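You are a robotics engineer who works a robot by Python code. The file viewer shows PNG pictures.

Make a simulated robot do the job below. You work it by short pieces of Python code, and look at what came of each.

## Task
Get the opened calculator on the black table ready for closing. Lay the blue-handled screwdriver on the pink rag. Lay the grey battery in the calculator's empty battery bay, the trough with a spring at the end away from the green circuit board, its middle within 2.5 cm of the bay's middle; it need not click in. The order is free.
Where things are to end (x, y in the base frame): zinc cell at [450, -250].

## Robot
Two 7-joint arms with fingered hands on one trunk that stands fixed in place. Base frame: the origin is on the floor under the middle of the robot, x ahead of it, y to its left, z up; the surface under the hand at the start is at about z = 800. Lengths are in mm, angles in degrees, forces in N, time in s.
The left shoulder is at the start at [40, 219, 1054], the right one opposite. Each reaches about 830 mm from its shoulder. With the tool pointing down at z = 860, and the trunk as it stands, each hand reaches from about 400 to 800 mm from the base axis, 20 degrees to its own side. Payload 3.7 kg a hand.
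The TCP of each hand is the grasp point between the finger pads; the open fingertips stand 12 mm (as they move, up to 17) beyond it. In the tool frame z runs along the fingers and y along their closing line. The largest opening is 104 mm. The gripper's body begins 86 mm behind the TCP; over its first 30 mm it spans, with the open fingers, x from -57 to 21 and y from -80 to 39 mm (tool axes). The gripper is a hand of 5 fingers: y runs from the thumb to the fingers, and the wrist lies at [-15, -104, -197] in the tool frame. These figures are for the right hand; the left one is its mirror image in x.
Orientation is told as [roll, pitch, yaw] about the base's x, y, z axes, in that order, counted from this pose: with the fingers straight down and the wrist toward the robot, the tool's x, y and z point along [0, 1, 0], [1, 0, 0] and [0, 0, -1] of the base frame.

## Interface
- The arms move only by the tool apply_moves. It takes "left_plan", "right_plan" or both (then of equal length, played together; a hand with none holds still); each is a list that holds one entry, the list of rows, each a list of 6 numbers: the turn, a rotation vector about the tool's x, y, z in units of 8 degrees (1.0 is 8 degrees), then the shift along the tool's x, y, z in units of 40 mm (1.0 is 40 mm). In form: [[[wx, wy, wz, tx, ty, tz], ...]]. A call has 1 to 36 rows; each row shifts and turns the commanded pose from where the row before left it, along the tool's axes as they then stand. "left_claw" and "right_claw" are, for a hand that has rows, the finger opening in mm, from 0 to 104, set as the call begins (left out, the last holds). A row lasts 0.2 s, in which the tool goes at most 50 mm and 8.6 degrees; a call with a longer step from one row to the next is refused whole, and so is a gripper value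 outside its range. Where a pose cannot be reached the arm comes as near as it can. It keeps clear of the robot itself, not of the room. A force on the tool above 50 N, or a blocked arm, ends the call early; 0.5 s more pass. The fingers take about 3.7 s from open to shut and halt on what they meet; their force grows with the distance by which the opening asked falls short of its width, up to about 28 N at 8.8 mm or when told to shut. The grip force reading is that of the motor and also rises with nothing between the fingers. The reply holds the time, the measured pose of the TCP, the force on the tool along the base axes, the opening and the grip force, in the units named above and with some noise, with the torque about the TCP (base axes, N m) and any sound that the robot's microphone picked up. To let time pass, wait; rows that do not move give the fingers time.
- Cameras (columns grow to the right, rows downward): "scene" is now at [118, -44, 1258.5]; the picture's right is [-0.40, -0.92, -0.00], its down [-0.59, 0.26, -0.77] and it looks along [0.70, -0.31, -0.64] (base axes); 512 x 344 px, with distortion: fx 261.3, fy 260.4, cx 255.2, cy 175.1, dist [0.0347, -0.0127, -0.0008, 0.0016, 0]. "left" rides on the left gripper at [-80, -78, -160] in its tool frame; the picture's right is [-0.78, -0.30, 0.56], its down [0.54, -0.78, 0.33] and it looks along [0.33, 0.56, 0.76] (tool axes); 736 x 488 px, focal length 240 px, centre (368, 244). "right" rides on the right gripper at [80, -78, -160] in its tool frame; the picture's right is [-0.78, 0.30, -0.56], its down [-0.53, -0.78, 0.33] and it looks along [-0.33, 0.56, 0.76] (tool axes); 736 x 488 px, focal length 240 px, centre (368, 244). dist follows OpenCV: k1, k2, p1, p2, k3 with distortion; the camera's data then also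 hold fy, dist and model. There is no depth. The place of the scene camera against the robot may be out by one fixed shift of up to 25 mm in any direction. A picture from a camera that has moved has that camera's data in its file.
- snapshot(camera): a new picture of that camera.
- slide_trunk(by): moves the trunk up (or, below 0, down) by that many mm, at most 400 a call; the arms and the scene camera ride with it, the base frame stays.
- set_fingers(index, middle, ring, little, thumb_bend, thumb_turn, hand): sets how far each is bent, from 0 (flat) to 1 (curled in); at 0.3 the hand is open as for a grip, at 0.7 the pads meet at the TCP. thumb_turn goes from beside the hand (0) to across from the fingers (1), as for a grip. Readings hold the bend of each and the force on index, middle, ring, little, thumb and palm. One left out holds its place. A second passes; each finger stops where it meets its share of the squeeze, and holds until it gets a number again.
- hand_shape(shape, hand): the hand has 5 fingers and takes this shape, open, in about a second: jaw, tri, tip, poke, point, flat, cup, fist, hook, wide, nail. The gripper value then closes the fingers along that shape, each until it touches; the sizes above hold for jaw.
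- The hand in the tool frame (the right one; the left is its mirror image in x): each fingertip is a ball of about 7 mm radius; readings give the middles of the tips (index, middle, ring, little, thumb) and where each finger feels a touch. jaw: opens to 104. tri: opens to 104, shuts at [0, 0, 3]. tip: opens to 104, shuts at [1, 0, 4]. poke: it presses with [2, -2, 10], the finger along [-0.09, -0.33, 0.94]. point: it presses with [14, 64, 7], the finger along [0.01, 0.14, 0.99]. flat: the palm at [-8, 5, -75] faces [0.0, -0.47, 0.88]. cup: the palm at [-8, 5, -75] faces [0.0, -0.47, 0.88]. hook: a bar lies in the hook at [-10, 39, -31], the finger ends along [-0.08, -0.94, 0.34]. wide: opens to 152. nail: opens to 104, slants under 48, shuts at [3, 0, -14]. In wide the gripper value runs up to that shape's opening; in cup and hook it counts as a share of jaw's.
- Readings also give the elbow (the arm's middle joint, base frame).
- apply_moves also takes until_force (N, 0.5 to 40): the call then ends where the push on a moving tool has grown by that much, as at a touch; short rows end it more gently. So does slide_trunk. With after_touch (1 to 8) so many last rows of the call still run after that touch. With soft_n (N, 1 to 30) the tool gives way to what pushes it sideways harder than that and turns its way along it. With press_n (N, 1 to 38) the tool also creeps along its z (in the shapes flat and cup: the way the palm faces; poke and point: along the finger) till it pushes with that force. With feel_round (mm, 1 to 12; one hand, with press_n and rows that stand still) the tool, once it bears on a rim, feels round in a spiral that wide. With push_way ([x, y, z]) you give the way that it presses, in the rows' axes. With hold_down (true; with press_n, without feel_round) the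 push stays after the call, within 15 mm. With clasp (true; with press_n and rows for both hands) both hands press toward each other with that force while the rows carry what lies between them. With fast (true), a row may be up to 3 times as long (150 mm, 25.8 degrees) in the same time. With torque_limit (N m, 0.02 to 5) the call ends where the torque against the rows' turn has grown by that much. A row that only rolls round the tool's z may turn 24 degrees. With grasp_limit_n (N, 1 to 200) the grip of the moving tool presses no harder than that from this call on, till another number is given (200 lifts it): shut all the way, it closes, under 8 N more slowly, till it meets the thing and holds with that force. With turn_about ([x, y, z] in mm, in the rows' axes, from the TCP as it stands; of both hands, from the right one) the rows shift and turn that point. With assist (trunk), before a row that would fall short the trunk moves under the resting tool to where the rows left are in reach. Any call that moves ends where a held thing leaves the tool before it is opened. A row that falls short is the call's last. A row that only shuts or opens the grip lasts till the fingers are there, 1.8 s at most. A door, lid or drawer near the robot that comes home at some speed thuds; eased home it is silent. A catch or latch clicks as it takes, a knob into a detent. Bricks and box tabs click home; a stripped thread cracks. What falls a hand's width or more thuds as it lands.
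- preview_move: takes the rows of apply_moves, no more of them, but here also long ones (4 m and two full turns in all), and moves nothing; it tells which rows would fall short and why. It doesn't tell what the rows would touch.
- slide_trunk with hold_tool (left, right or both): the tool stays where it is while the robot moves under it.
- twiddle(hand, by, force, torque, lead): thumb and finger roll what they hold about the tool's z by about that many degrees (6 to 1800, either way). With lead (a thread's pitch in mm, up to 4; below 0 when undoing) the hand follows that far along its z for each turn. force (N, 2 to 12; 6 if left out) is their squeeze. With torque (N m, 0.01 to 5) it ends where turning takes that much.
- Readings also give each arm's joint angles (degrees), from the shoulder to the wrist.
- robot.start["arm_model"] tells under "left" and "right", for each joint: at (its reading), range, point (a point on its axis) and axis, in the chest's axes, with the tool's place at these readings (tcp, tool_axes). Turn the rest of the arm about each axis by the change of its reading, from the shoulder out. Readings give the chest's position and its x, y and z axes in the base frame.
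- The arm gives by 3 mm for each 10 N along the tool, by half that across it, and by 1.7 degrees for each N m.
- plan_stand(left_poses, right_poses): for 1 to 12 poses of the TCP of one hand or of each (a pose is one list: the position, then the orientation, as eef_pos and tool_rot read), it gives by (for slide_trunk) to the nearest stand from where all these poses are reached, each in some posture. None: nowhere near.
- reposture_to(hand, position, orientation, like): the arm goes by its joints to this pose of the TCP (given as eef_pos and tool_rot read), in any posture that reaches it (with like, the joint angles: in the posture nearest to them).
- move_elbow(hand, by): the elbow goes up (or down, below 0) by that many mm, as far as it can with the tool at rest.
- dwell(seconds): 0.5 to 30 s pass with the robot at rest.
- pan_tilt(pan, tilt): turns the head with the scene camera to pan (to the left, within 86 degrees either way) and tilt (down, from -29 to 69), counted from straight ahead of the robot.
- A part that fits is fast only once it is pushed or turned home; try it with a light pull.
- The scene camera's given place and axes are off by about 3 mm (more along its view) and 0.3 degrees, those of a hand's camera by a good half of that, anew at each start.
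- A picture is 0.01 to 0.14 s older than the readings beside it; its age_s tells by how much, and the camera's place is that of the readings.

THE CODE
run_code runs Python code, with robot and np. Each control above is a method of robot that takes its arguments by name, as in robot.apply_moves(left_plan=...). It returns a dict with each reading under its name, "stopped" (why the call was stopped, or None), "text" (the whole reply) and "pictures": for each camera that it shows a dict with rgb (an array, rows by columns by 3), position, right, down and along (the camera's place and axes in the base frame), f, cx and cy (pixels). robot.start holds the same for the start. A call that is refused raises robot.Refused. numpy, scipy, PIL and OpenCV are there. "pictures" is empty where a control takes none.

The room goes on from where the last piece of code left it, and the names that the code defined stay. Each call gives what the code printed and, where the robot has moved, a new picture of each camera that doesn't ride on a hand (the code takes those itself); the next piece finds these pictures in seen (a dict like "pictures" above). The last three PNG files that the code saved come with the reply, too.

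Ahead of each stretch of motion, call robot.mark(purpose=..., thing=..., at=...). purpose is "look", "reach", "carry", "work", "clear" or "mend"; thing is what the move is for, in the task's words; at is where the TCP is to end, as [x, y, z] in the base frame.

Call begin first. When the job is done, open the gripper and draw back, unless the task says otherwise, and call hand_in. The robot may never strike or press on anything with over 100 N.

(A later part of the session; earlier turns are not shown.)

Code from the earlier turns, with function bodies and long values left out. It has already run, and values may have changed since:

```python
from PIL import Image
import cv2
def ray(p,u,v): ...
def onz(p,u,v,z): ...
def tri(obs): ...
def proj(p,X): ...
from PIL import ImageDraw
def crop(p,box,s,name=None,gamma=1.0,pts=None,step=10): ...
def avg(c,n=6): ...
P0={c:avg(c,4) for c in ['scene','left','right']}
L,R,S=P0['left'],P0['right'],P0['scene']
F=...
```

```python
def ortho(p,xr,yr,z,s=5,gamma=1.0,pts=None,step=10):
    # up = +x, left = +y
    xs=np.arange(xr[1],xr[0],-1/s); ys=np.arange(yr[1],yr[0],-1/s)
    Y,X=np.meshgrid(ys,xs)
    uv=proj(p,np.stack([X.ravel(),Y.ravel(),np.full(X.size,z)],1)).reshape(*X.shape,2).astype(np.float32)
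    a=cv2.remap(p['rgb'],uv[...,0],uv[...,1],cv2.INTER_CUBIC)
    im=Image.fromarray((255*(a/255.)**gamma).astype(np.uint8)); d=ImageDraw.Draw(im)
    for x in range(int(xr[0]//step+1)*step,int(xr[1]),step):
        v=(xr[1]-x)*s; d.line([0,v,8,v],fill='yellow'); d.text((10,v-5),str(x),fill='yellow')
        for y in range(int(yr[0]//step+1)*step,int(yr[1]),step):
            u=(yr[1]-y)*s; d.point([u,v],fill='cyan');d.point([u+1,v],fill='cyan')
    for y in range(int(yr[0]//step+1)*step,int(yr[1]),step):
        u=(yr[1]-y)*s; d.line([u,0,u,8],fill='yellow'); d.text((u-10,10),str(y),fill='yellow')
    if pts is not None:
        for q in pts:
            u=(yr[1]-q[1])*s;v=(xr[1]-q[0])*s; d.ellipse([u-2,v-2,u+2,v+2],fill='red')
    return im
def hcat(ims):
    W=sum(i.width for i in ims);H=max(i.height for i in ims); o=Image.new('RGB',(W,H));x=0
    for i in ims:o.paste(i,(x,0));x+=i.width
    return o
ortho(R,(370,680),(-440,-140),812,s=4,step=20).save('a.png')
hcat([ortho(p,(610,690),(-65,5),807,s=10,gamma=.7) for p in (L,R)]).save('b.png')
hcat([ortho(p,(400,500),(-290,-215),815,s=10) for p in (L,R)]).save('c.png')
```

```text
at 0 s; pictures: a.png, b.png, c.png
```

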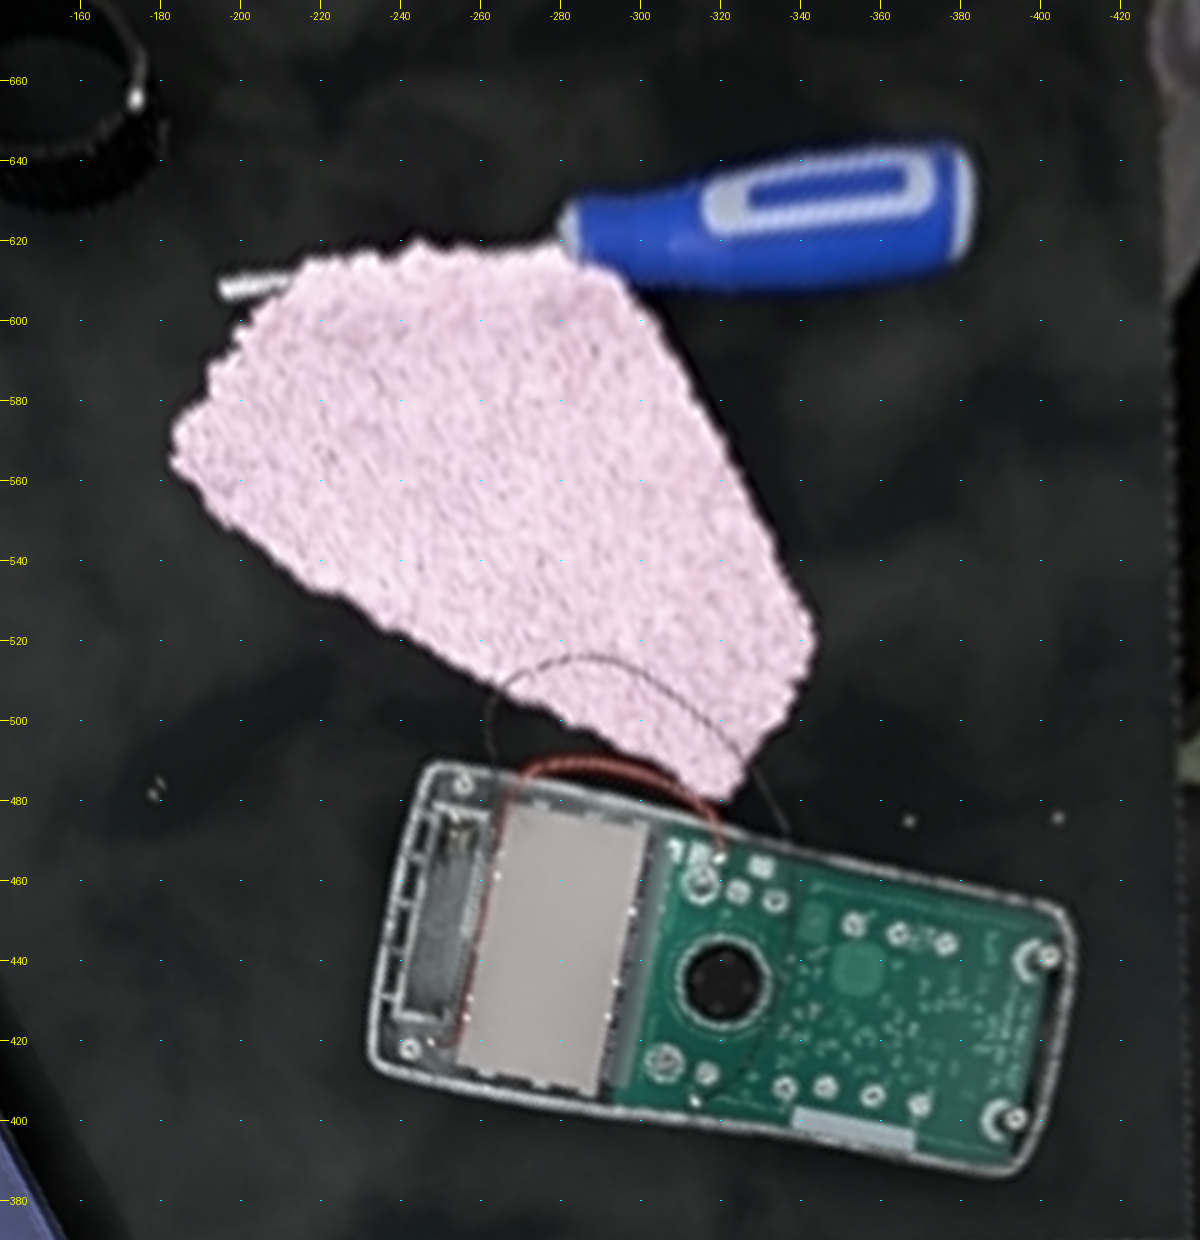

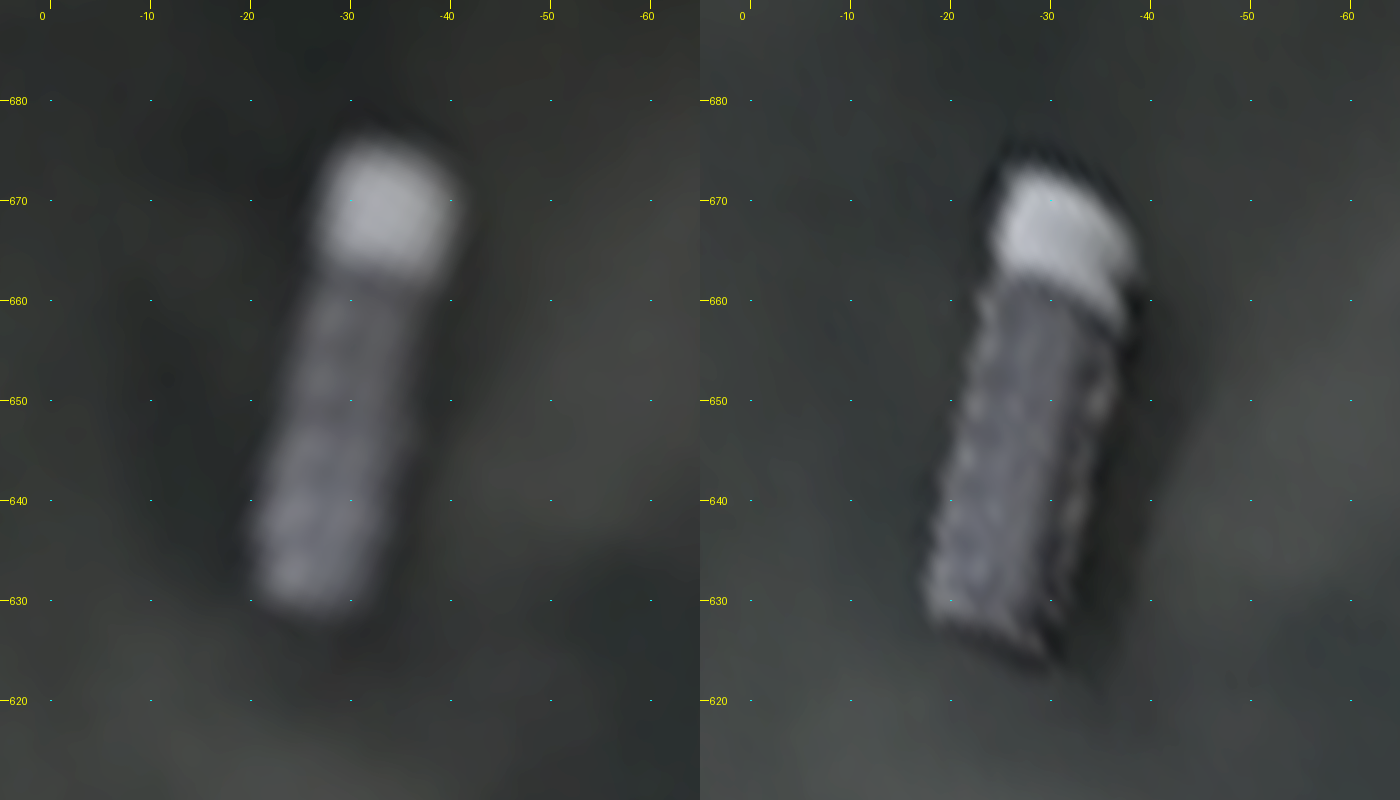

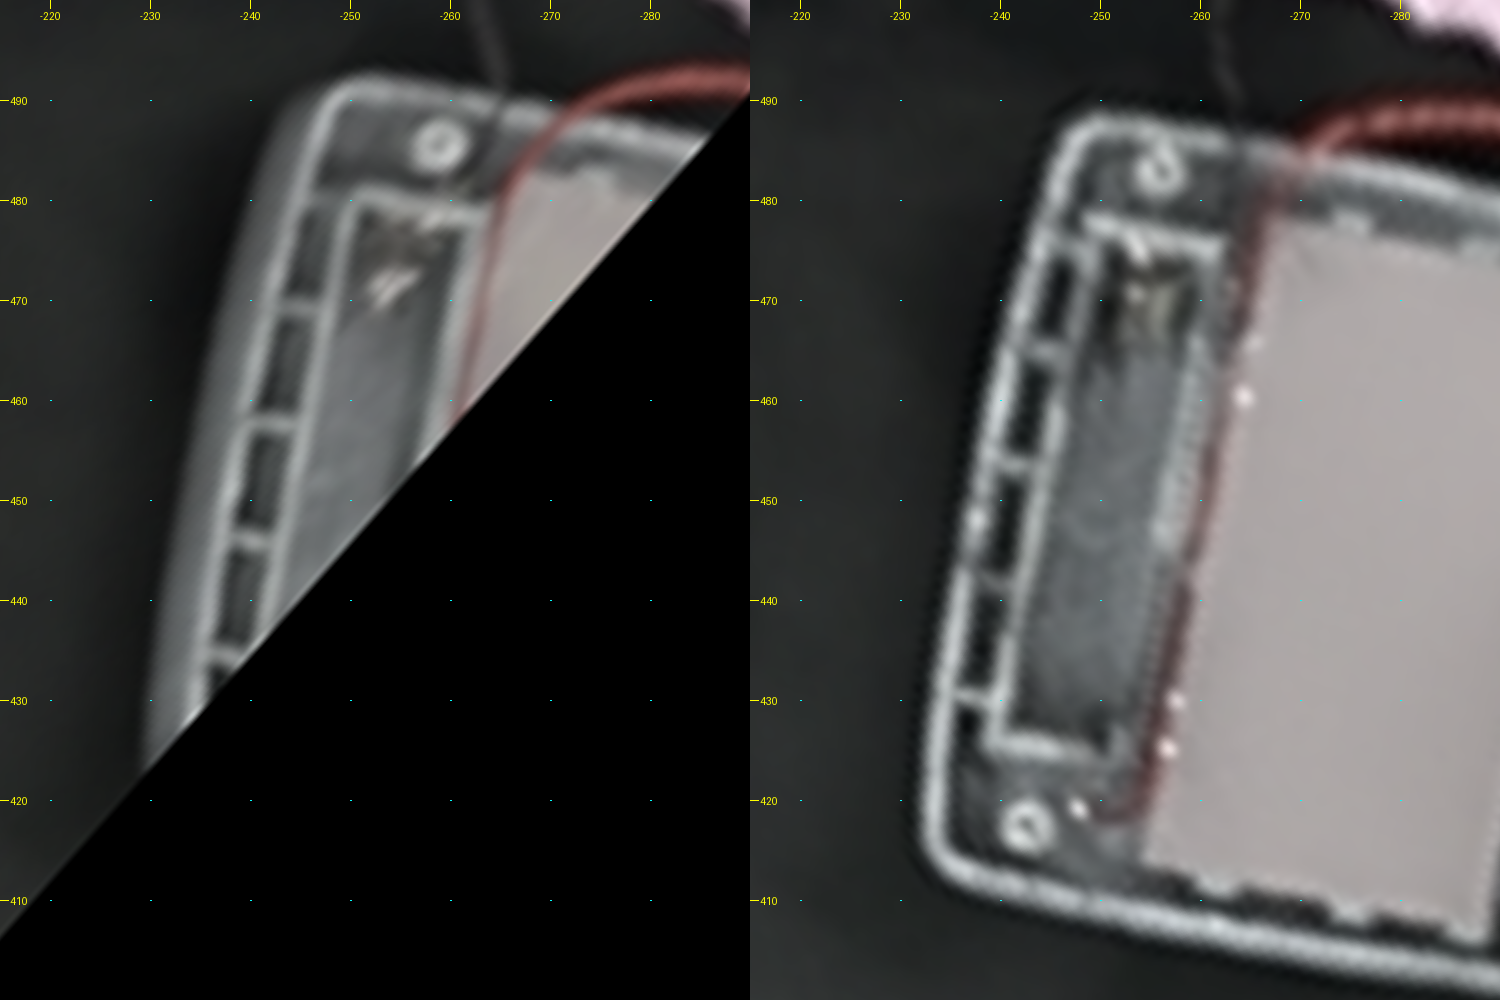

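```python
L2=dict(L);L2['position']=L['position']+np.array([-2.8,1.8,0])
# scene shift
from scipy.optimize import least_squares
keys=['sd tip','sd collar','bat white','bat end','post']
Xs=[tri([(L2,*F[k][0]),(R,*F[k][1])])[0] for k in keys]
def res(d):
    s=dict(S);s['position']=S['position']+d
    return (proj(s,Xs)-np.array([F[k][2] for k in keys])).ravel()
o=least_squares(res,[0,0,0]);print(o.x,o.fun.round(1)); print(Xs)
S2=dict(S);S2['position']=S['position']+o.x
for a,b in [((590,199),(279,190)),((570.5,213),(263,182)),((638,181),(301,209)),((568,253),(224,189)),((563,236),(239,183)),((563.5,229),(246,182))]:
    print(tri([(L2,*a),(R,*b)]))
hcat([ortho(p,(470,660),(-400,-170),803,s=2.5,step=20,gamma=1.0) for p in (L2,R,S2)]).save('a.png')
hcat([ortho(p,(470,660),(-400,-170),820,s=2.5,step=20,gamma=1.0) for p in (L2,R,S2)]).save('b.png')
from scipy.ndimage import gaussian_filter as gf
def og(p,z,xs,ys):
    Y,X=np.meshgrid(ys,xs)
    uv=proj(p,np.stack([X.ravel(),Y.ravel(),np.full(X.size,z)],1)).reshape(*X.shape,2).astype(np.float32)
    return cv2.remap(p['rgb'][...,1].astype(np.float32),uv[...,0],uv[...,1],cv2.INTER_CUBIC)
xs=np.arange(640,470,-1.);ys=np.arange(-170,-350,-1.)
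zs=np.arange(795,840,1.);C=[]
for z in zs:
    a,b=[og(p,z,xs,ys) for p in (L2,R)]
    a=gf(a,.8)-gf(a,3);b=gf(b,.8)-gf(b,3)
    C.append(gf(a*b,6)/np.sqrt(gf(a*a,6)*gf(b*b,6)+1e-6))
C=np.array(C);Z=zs[C.argmax(0)];M=C.max(0)
print('    ',ys[::10].astype(int))
for i in range(0,len(xs),10): print(xs[i],' '.join('%4d'%Z[i,j] if M[i,j]>.35 else '   .' for j in range(0,len(ys),10)))
```

```text
[-20.23733098   3.08306938  -2.3286795 ] [-0.3 -0.2  0.2  0.1 -0.2  0.4  0.2  0.6  0.1 -0.8]
[array([ 612.4, -193.8,  805.3]), array([ 621.7, -282.9,  811.7]), array([665.4, -32. , 807.7]), array([628.1, -23.1, 806.3]), array([ 482.7, -255.8,  817.7])]
(array([ 618.1, -244.3,  815.6]), [0.2, 0.2])
(array([ 615.2, -216.5,  812.4]), [0.1, 0.1])
(array([ 606. , -291.4,  822.8]), [0.1, 0.1])
(array([ 568.6, -180.1,  805.3]), [0.2, 0.2])
(array([ 592.2, -190.1,  806.4]), [0.6, 0.6])
(array([ 600.6, -196.7,  807.1]), [0.5, 0.5])
     [-170 -180 -190 -200 -210 -220 -230 -240 -250 -260 -270 -280 -290 -300
 -310 -320 -330 -340]
640.0  798  801  803  803  805  808  809  812  811  809  812  813  814  815  822  823  824  825
630.0  801  804  805  806  810  811  812  813  813  811  810  813  815  815  822  823  824  825
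620.0  803  805  805  806  809  812  812  813  813  811  809  812  817  815  822  823  824  825
610.0  803  805  806  807  808  811  812  813  813  812  810  819  816  814  809  822  824  825
600.0  804  805  805  807  808  809  810  807  809  808  820  818  814  809  807  806  811  812
590.0  805  805  805  805  807  806  806  806  806  807  807  806  806  806  805  805  805  803
580.0  806  806  805  805  806  807  807  806  806  806  806  806  805  805  805  805  805  804
570.0  805  806  806  806  806  806  806  805  805  805  805  805  805  805  805  805  805  804
560.0  805  805  804  805  805  805  805  805  805  805  805  805  804  805  805  805  804  804
550.0  804  803  803  804  804  804  805  805  805  805  806  805  804  805  805  805  805  804
540.0  801  803  803  803  803  803  804  805  805  805  805  805  805  805  805  806  805  804
530.0  801  802  802  802  803  803  804  804  804  805  805  805  805  806  805    .    .    .
520.0  801  801  801  801  802  803  803  804  803  804  807  807  806  805    .    .    .    .
510.0  801  801  801  801  801  802  803  804  803  803  804  805  804  795    .    .    .    .
500.0  801  802  802  801  801  801  836  812  812  811  806  804  804  803    .    .    .    .
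490.0  801  801  801  801  801  801  810  812  813  814  812  811  809    .    .    .    .    .
480.0  801  801  801  801  801  807  809  811  812  814  812  811    .    .    .    .    .    .
at 0 s; pictures: a.png, b.png
```

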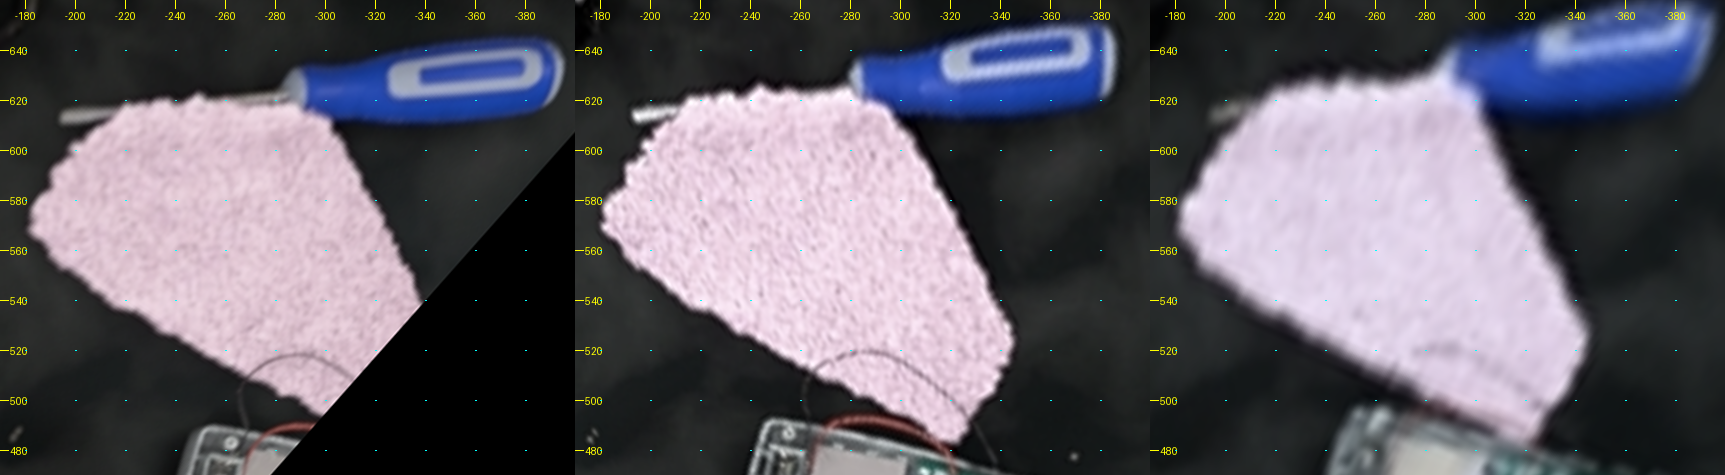

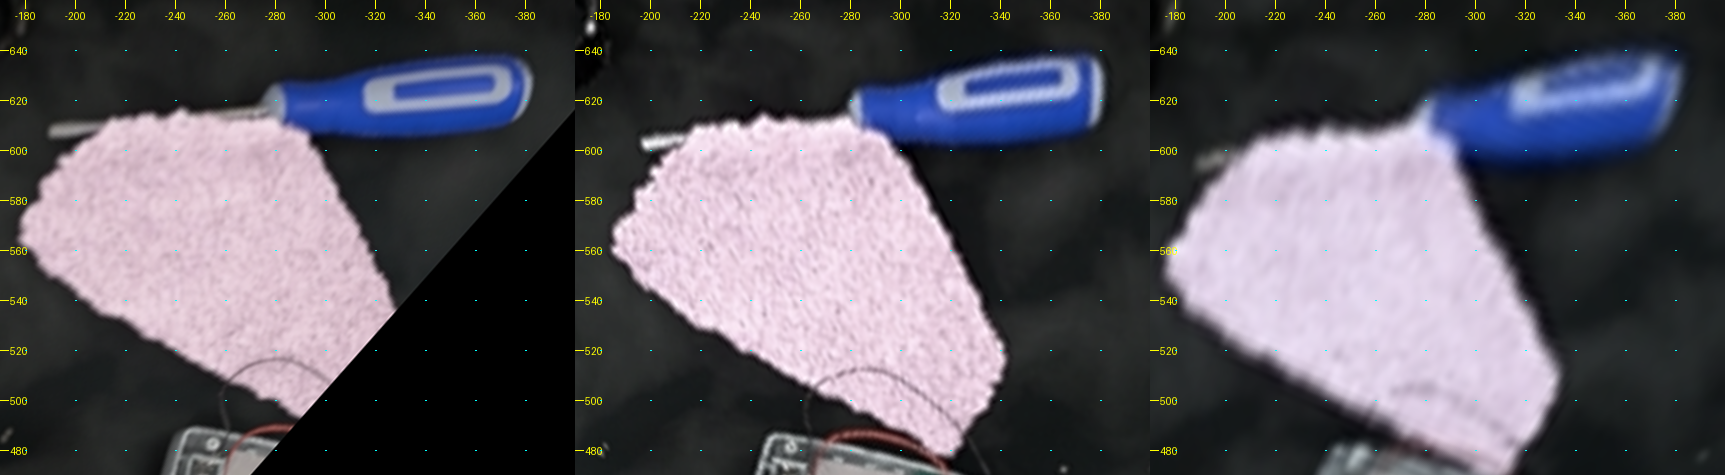

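```python
from scipy.spatial.transform import Rotation as Ro, Slerp
R0=np.array([[0,1,0],[1,0,0],[0,0,-1.]]).T
def Rm(rpy): return Ro.from_euler('xyz',rpy,degrees=True).as_matrix()@R0
def rpy(M): return Ro.from_matrix(M@R0.T).as_euler('xyz',degrees=True)
def state(): return robot.snapshot(camera='right')
def pose(r=None):
    r=r or state(); return np.array(r['right_eef_pos'],float),Rm(r['right_tool_rot'])
def torows(p,M,poses):
    rows=[]
    for q,N in poses:
        w=Ro.from_matrix(M.T@N).as_rotvec(degrees=True)/8; t=M.T@(q-p)/40
        rows.append([*map(float,w),*map(float,t)]);p,M=q,N
    return rows
def line(p,M,q,N,step=40,ang=7.5):
    q=np.array(q,float)
    a=np.degrees(Ro.from_matrix(M.T@N).magnitude())
    n=int(max(1,np.ceil(np.linalg.norm(q-p)/step),np.ceil(a/ang)))
    sl=Slerp([0,1],Ro.from_matrix([M,N]))
    return [(p+(q-p)*t,sl(t).as_matrix()) for t in np.arange(1,n+1)/n]
def bez(ctrl,M,N,n,t0=0,t1=1,ease=True):
    from math import comb
    c=np.array(ctrl,float);k=len(c)-1
    T=np.linspace(0,1,400);B=sum(comb(k,i)*(T**i*(1-T)**(k-i))[:,None]*c[i] for i in range(k+1))
    s=np.r_[0,np.cumsum(np.linalg.norm(np.diff(B,axis=0),axis=1))];s/=s[-1]
    sl=Slerp([0,1],Ro.from_matrix([M,N]));out=[]
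    for t in np.arange(1,n+1)/n:
        e=.5*t+.5*(3*t*t-2*t**3) if ease else t
        out.append((np.array([np.interp(e,s,B[:,j]) for j in range(3)]),sl(np.clip((t-t0)/(t1-t0),0,1)).as_matrix()))
    return out
def show(r):
    print('stopped',r['stopped'])
    print('\n'.join(l for l in r['text'].split('\n') if not l.startswith('left')))
r=state();print(r.keys())
for ps in ([[623,-328,818,0,0,4]],[[555,-285,822,0,0,-12]],[[650,-29,800,0,0,77]],[[450,-250,812,0,0,79]],[[450,-250,812,0,0,-101]],[[650,-29,800,0,0,-103]],[[623,-328,818,0,0,4],[555,-285,822,0,0,-12],[650,-29,800,0,0,77],[450,-250,812,0,0,79]]):
    print(ps,robot.plan_stand(right_poses=ps)['text'])
p,M=pose(robot.start)
W=[([623,-328,870],[0,0,4]),([623,-328,818],[0,0,4]),([640,-338,822],[0,0,4]),([555,-285,822],[0,0,-12]),([650,-29,860],[0,0,77]),([650,-29,797],[0,0,77]),([650,-29,850],[0,0,77]),([450,-250,850],[0,0,79]),([450,-250,810],[0,0,79])]
print(robot.preview_move(right_plan=[torows(p,M,[(np.array(a,float),Rm(b)) for a,b in W])])['text'])
```

```text
dict_keys(['stopped', 'text', 'taken', 'pictures'])
[[623, -328, 818, 0, 0, 4]] by: 0.0
[[555, -285, 822, 0, 0, -12]] by: 0.0
[[650, -29, 800, 0, 0, 77]] by: None
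[[450, -250, 812, 0, 0, 79]] by: 0.0
[[450, -250, 812, 0, 0, -101]] by: 0.0
[[650, -29, 800, 0, 0, -103]] by: None
[[623, -328, 818, 0, 0, 4], [555, -285, 822, 0, 0, -12], [650, -29, 800, 0, 0, 77], [450, -250, 812, 0, 0, 79]] by: None
every row is in reach
right fingertips at the last pose, as now bent (base frame): [[455.0, -191.0, 808.0], [472.0, -193.0, 807.0], [489.0, -196.0, 811.0], [503.0, -201.0, 830.0], [439.0, -307.0, 809.0]]
at 0 s; pictures: scene
```

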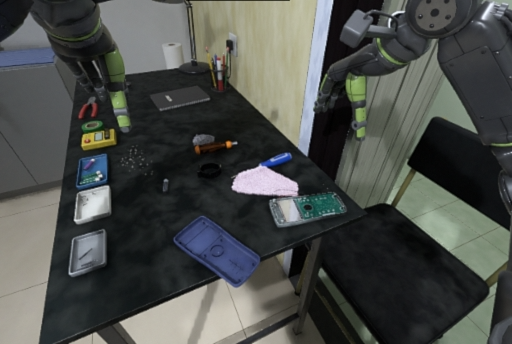

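```python
am=robot.start['arm_model']['right']
def fk(q,st=robot.start):
    T=np.eye(4);pts=[]
    for i in range(7):
        a=np.array(am['axis'][i]);a=a/np.linalg.norm(a);c=np.array(am['point'][i])
        pts.append(T[:3,:3]@c+T[:3,3])
        Rr=Ro.from_rotvec(a*np.radians(q[i]-am['at'][i])).as_matrix();E=np.eye(4);E[:3,:3]=Rr;E[:3,3]=c-Rr@c;T=T@E
    Cx=np.array(st['chest axes']).T;cp=np.array(st['chest position'])
    return cp+Cx@(T[:3,:3]@am['tcp']+T[:3,3]),Cx@T[:3,:3]@np.array(am['tool_axes']).T,[cp+Cx@x for x in pts]
rg=np.array(am['range'])
def ik(p,M,q0):
    def f(q):
        a,B,_=fk(q);return np.r_[a-p,Ro.from_matrix(B@M.T).as_rotvec(degrees=True)*3,.01*(q-q0)]
    o=least_squares(f,q0,bounds=(rg[:,0],rg[:,1]));return o.x,np.abs(o.fun[:6]).max()
q=np.array(am['at'])
for a,b in W:
    q,e=ik(np.array(a),Rm(b),q);print(a,b,q.round(),round(e,1),fk(q)[2][3].round(),fk(q)[2][5].round())
print('flip',ik(np.array([450,-250,810]),Rm([0,0,-101]),np.array(am['at'])))
for lean in (0,5,10,15):
    N=Ro.from_rotvec(-lean*Rm([0,0,77])[:,1],degrees=True).as_matrix()@Rm([0,0,77])
    qq,e=ik(np.array([650,-29,797]),N,q);print(lean,N[:,2].round(2),rpy(N).round(1),qq.round(),round(e,1),fk(qq)[2][5].round(),robot.plan_stand(right_poses=[[650,-29,797,*map(float,rpy(N))]])['text'])
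```

```text
[623, -328, 870] [0, 0, 4] [ 63.  44. -40.  79.  53. -78.  15.] 0.0 [ 259. -428.  958.] [ 520. -350. 1067.]
[623, -328, 818] [0, 0, 4] [ 57.  44. -41.  78.  51. -72.  16.] 0.0 [ 248. -428.  936.] [ 520. -350. 1015.]
[640, -338, 822] [0, 0, 4] [ 60.  42. -41.  72.  51. -71.  12.] 0.0 [ 260. -420.  943.] [ 537. -360. 1019.]
[555, -285, 822] [0, 0, -12] [ 49.  46. -39. 102.  37. -87.  46.] 0.0 [ 226. -437.  916.] [ 450. -278. 1019.]
[650, -29, 860] [0, 0, 77] [ 81.  -3. -29.  21.  62. -83. -63.] 0.0 [ 355. -192. 1024.] [ 641. -134. 1057.]
[650, -29, 797] [0, 0, 77] [ 78.  -5. -29.  15.  62. -77. -69.] 0.0 [ 352. -184. 1005.] [ 641. -134.  994.]
[650, -29, 850] [0, 0, 77] [ 80.  -3. -29.  21.  62. -82. -63.] 0.0 [ 355. -192. 1019.] [ 641. -134. 1047.]
[450, -250, 850] [0, 0, 79] [  39.   35.   -7.   99.   79. -109.  -46.] 0.0 [ 219. -401.  865.] [ 445. -355. 1047.]
[450, -250, 810] [0, 0, 79] [  34.   35.   -8.   98.   77. -105.  -50.] 0.0 [ 202. -400.  849.] [ 445. -355. 1007.]
flip (array([  92.29519788,   36.49634574, -101.75127961,   99.68470602,
         79.52957347, -115.        ,  162.59699121]), np.float64(0.006993520052431839))
0 [ 0.  0. -1.] [ 0.  0. 77.] [ 78.  -5. -26.  15.  58. -77. -69.] 0.0 [ 641. -134.  994.] by: None
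5 [ 0.08 -0.02 -1.  ] [-5.  0. 77.] [ 69.  -1. -28.  35.  56. -78. -62.] 0.0 [ 624. -130.  995.] by: None
10 [ 0.17 -0.04 -0.98] [-10.   0.  77.] [ 65.   1. -29.  45.  53. -77. -60.] 0.0 [ 607. -126.  994.] by: 0.0
15 [ 0.25 -0.06 -0.97] [-15.   0.  77.] [ 61.   3. -29.  54.  50. -76. -58.] 0.0 [ 591. -122.  991.] by: 0.0
at 0 s; pictures: scene
```

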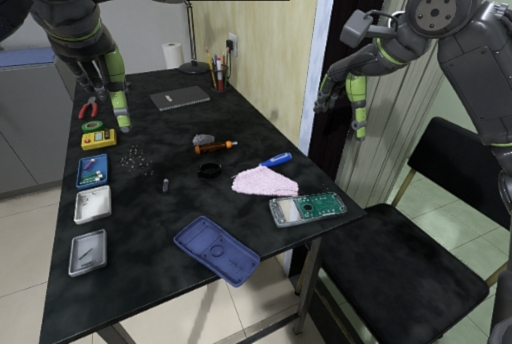

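```python
last=robot.start
def go(poses,**k):
    global last
    p,M=pose(last)
    last=robot.apply_moves(right_plan=[torows(p,M,poses)],**k);show(last);return last
robot.mark(purpose='reach',thing='blue-handled screwdriver',at=[623,-330,818])
last=robot.hand_shape(shape='tri',hand='right')
p,M=pose(last)
go(bez([p,[600,-334,960],[623,-330,865]],M,Rm([0,0,4]),10),right_claw=50)
R1=avg('right',3)
Image.fromarray(R1['rgb']).resize((1472,976),Image.LANCZOS).save('r.png')
hcat([ortho(p,(560,680),(-400,-180),814,s=4,step=20) for p in (R,R1)]).save('a.png')
```

```text
stopped None
time_s: 4.0
right_eef_pos: [622.7, -327.7, 865.7]
right_tool_rot: [-0.2, -0.1, 3.8]
right_force: [0.5, 0.3, 0.2]
right_torque: [-0.01, 0.03, 0.0]
right_width: 49.8
right_grip_force: 0.1
right_shape: tri
right_bend: [0.51, 0.51, 0.95, 0.96, 0.5, 1.0]
right_finger forces: [0.0, 0.0, 0.0, 0.0, 0.1, 0.0]
right_fingertips: [[9.3, 31.5, 4.1], [-8.5, 31.5, 3.4], [-25.0, -6.3, -55.1], [-34.9, -7.3, -62.2], [0.4, -31.8, 3.1]]
right_joint angles: [61.7, 43.8, -39.6, 80.0, 51.8, -78.1, 16.1]
right_elbow: [257.6, -430.4, 954.3]
right joints allow a turn about the tool's z of: [110.0, -70.0]
trunk travel left (down, up): [-291.0, 181.0]
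chest position: [2.2, -1.4, 1053.5]
chest axes: [[1.0, 0.0, -0.0025], [0.0, 1.0, 0.0014], [0.0025, -0.0014, 1.0]]
head pan, tilt: [-23.6, 39.7]
at 4 s; pictures: scene, r.png, a.png
```

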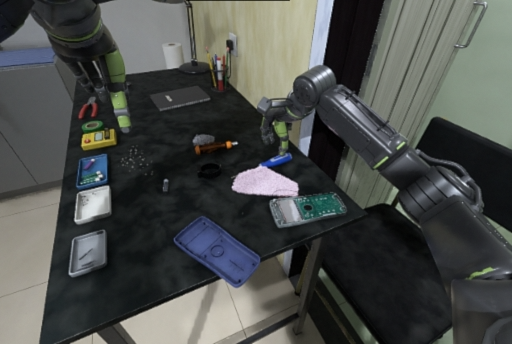

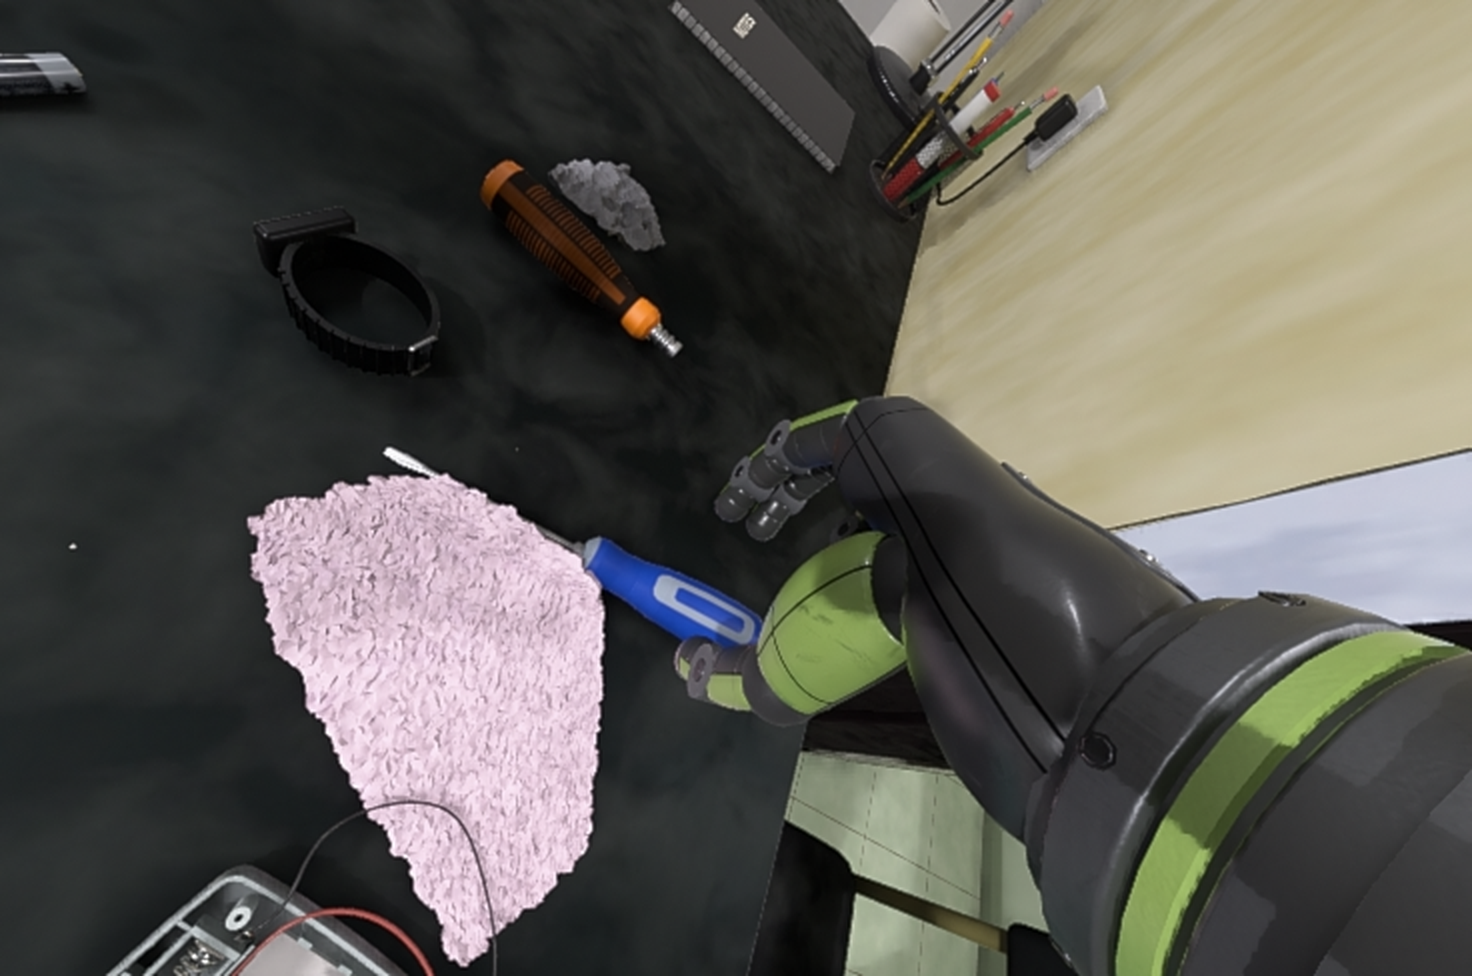

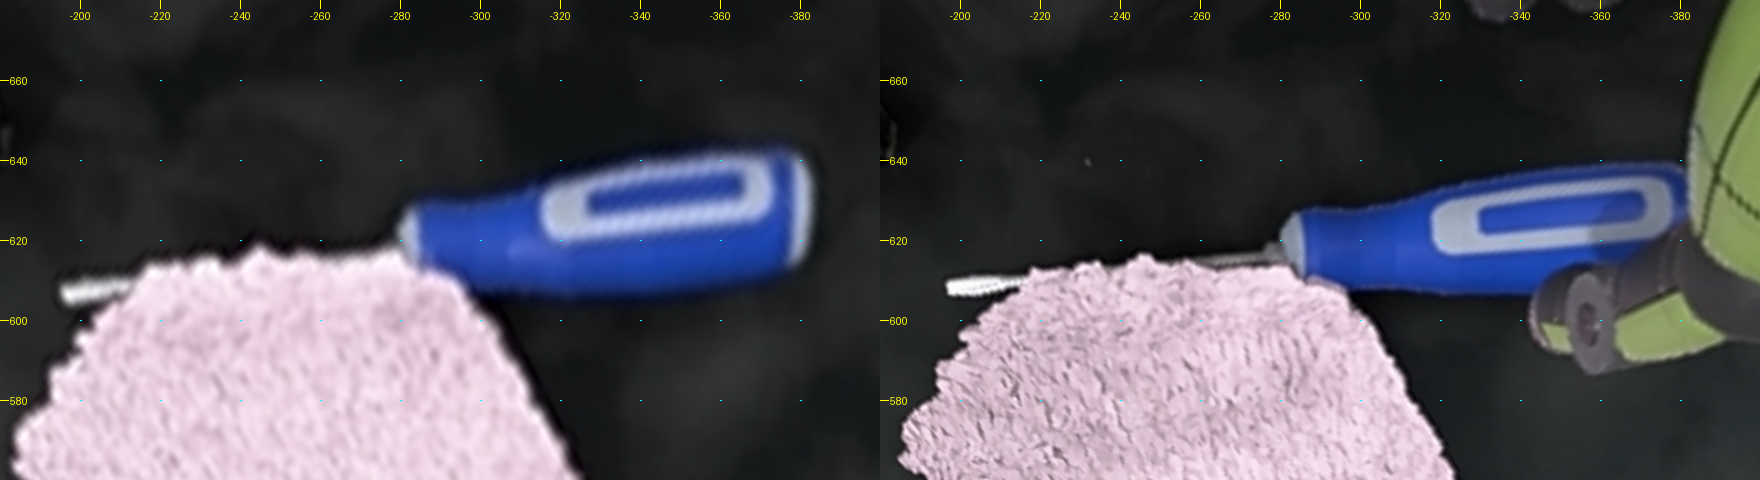

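```python
print(tri([(R1,192.8,225.7),(R,248.3,177),(L2,555.5,224.8)]), tri([(R1,118.7,458.7),(R,238.7,256.5)]),tri([(R1,36,272.8),(L2,564.6,279)]))
robot.mark(purpose='reach',thing='blue-handled screwdriver',at=[620,-333,816])
N=Rm([0,0,4])
go([(np.array(a,float),N) for a in ([621,-331,848],[620,-333,832],[620,-333,822],[620,-333,816])],right_claw=44)
if not last['stopped'] and abs(last['right_force'][2])<3:
    last=robot.apply_moves(right_plan=[[[0]*6]],right_claw=0,grasp_limit_n=14);show(last)
R2=avg('right',2)
crop(R2,(170,190,450,400),5,'r.png')
```

```text
(array([ 612. , -194.2,  804.6]), [1.5, 0.8, 0.9]) (array([ 481.6, -256.4,  820.3]), [0.7, 0.7]) (array([ 539.6, -156.1,  801. ]), [1.1, 1.1])
stopped None
time_s: 5.3
right_eef_pos: [619.4, -333.3, 816.7]
right_tool_rot: [0.3, -0.1, 4.3]
right_force: [0.4, -0.5, -0.5]
right_torque: [0.02, 0.0, 0.01]
right_width: 44.1
right_grip_force: 0.1
right_shape: tri
right_bend: [0.53, 0.53, 0.95, 0.96, 0.52, 1.0]
right_finger forces: [0.0, 0.0, 0.1, 0.0, 0.0, 0.0]
right_fingertips: [[9.4, 28.8, 3.4], [-8.9, 28.7, 4.6], [-25.0, -6.3, -55.1], [-36.5, -8.6, -62.9], [-0.1, -29.9, 2.9]]
right_joint angles: [55.7, 44.6, -39.3, 79.4, 51.4, -71.8, 15.0]
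right_elbow: [243.0, -432.9, 932.7]
right joints allow a turn about the tool's z of: [120.0, -70.0]
trunk travel left (down, up): [-291.0, 181.0]
chest position: [2.2, -1.5, 1053.5]
chest axes: [[1.0, 0.0, -0.0025], [0.0, 1.0, 0.0015], [0.0025, -0.0015, 1.0]]
head pan, tilt: [-23.6, 39.7]
stopped None
time_s: 7.2
right_eef_pos: [619.4, -333.2, 817.2]
right_tool_rot: [0.3, -0.2, 4.3]
right_force: [0.0, 0.2, 1.2]
right_mean force: [0.06, -0.06, 0.22]
right_torque: [0.01, -0.03, -0.01]
right_width: 19.8
right_grip_force: 13.8
right_shape: tri
right_bend: [0.63, 0.62, 0.99, 1.0, 0.61, 1.0]
right_finger forces: [6.8, 6.2, 0.0, 0.0, 12.5, 0.0]
right_fingertips: [[8.2, 15.0, 3.6], [-9.1, 17.6, 4.1], [-25.6, -7.2, -61.7], [-36.5, -7.2, -66.9], [0.3, -19.1, 2.8]]
right_touch: [[8.1, 10.8, 4.3], [-9.2, 11.4, 4.3], -, -, [-0.2, -13.7, 2.5]]
right_joint angles: [55.7, 44.6, -39.3, 79.4, 51.4, -71.8, 15.0]
right_elbow: [243.0, -432.9, 932.7]
right joints allow a turn about the tool's z of: [120.0, -70.0]
trunk travel left (down, up): [-291.0, 181.0]
chest position: [2.1, -1.4, 1053.6]
chest axes: [[1.0, 0.0, -0.0024], [0.0, 1.0, 0.0014], [0.0024, -0.0014, 1.0]]
head pan, tilt: [-23.6, 39.7]
at 7 s; pictures: scene, r.png
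```

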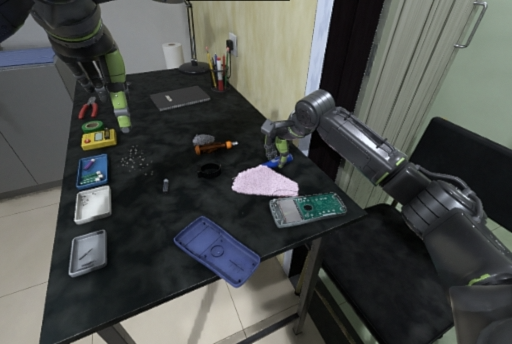

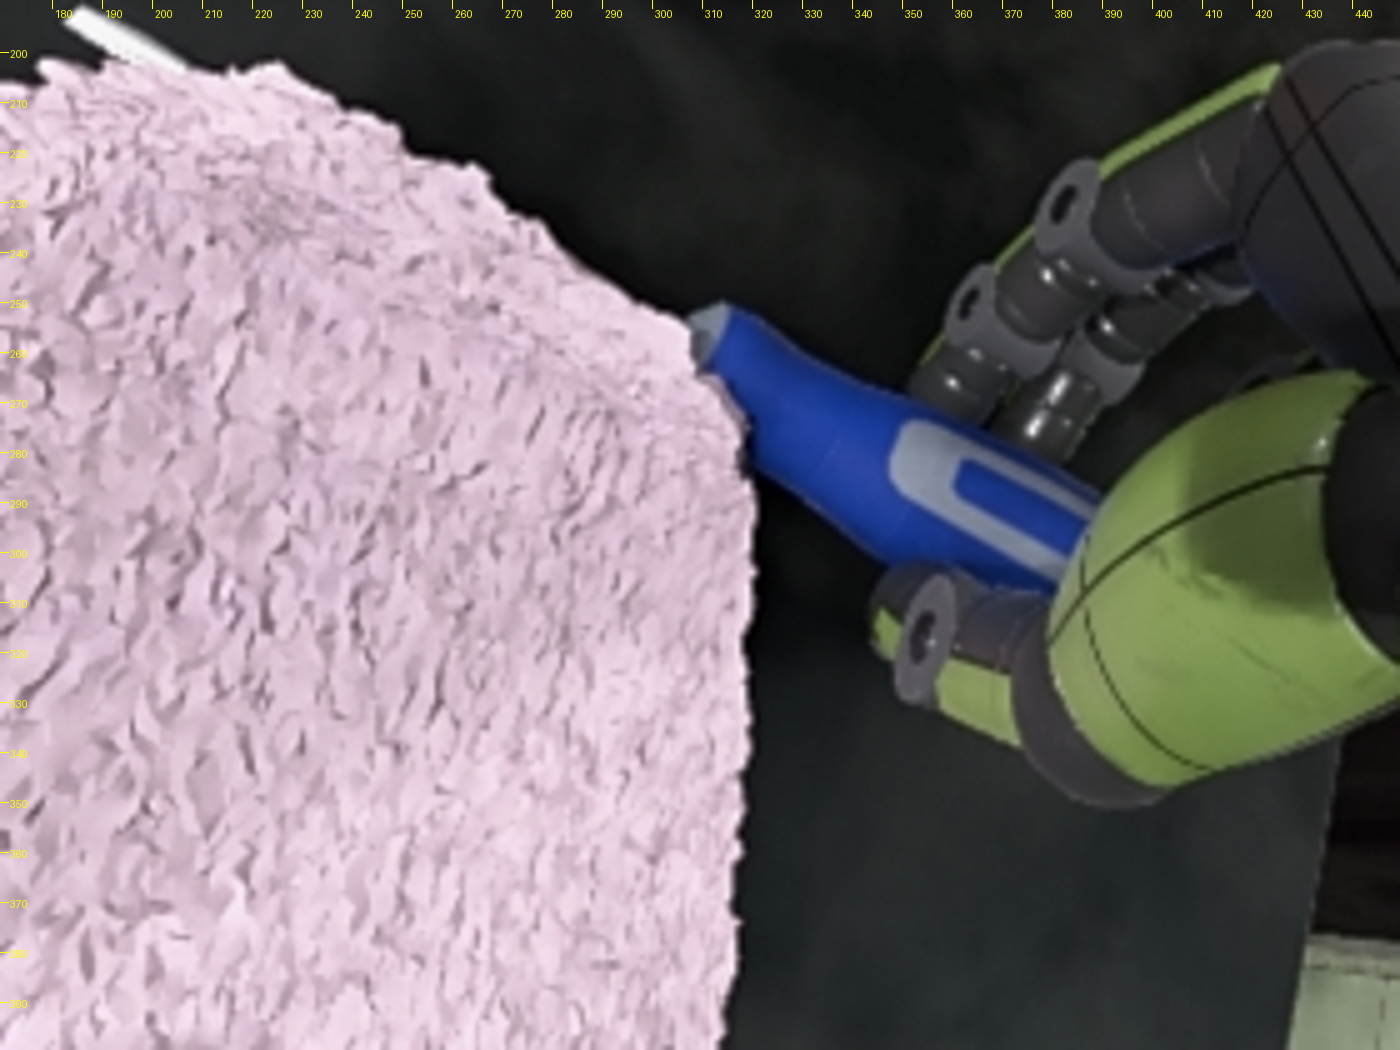

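```python
robot.mark(purpose='carry',thing='blue-handled screwdriver',at=[553,-288,821])
N=Rm([0.2,-0.1,4.2])
go([(np.array(a,float),N) for a in ([623,-335,818],[629,-338,818.5],[635,-341,820],[639,-342,826],[639,-341,838],[635,-339,852],[628,-335,862])])
R3=avg('right',2);L3=avg('left',2)
crop(R3,(60,150,460,488),3,'r.png',step=20)
crop(L3,(500,60,736,300),4,'l.png',step=20)
```

```text
stopped None
time_s: 9.2
right_eef_pos: [629.0, -336.2, 861.5]
right_tool_rot: [-0.2, 0.1, 4.3]
right_force: [0.6, -0.1, -0.1]
right_torque: [0.03, 0.02, -0.02]
right_width: 19.8
right_grip_force: 14.0
right_shape: tri
right_bend: [0.63, 0.62, 1.0, 1.0, 0.61, 1.0]
right_finger forces: [6.7, 6.7, 0.0, 0.0, 13.3, 0.0]
right_fingertips: [[8.2, 15.0, 3.6], [-9.1, 17.6, 4.1], [-24.9, -4.0, -64.6], [-37.1, -5.3, -69.9], [0.3, -19.1, 2.8]]
right_touch: [[6.9, 10.9, 4.1], [-8.4, 13.6, 4.1], -, -, [-1.7, -13.6, 2.8]]
right_joint angles: [61.9, 43.0, -38.9, 76.8, 52.1, -77.2, 13.3]
right_elbow: [262.1, -426.9, 953.9]
right joints allow a turn about the tool's z of: [110.0, -60.0]
trunk travel left (down, up): [-291.0, 181.0]
chest position: [2.3, -1.5, 1053.5]
chest axes: [[1.0, 0.0, -0.0026], [0.0, 1.0, 0.0015], [0.0026, -0.0015, 1.0]]
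head pan, tilt: [-23.6, 39.7]
at 9 s; pictures: scene, r.png, l.png
```

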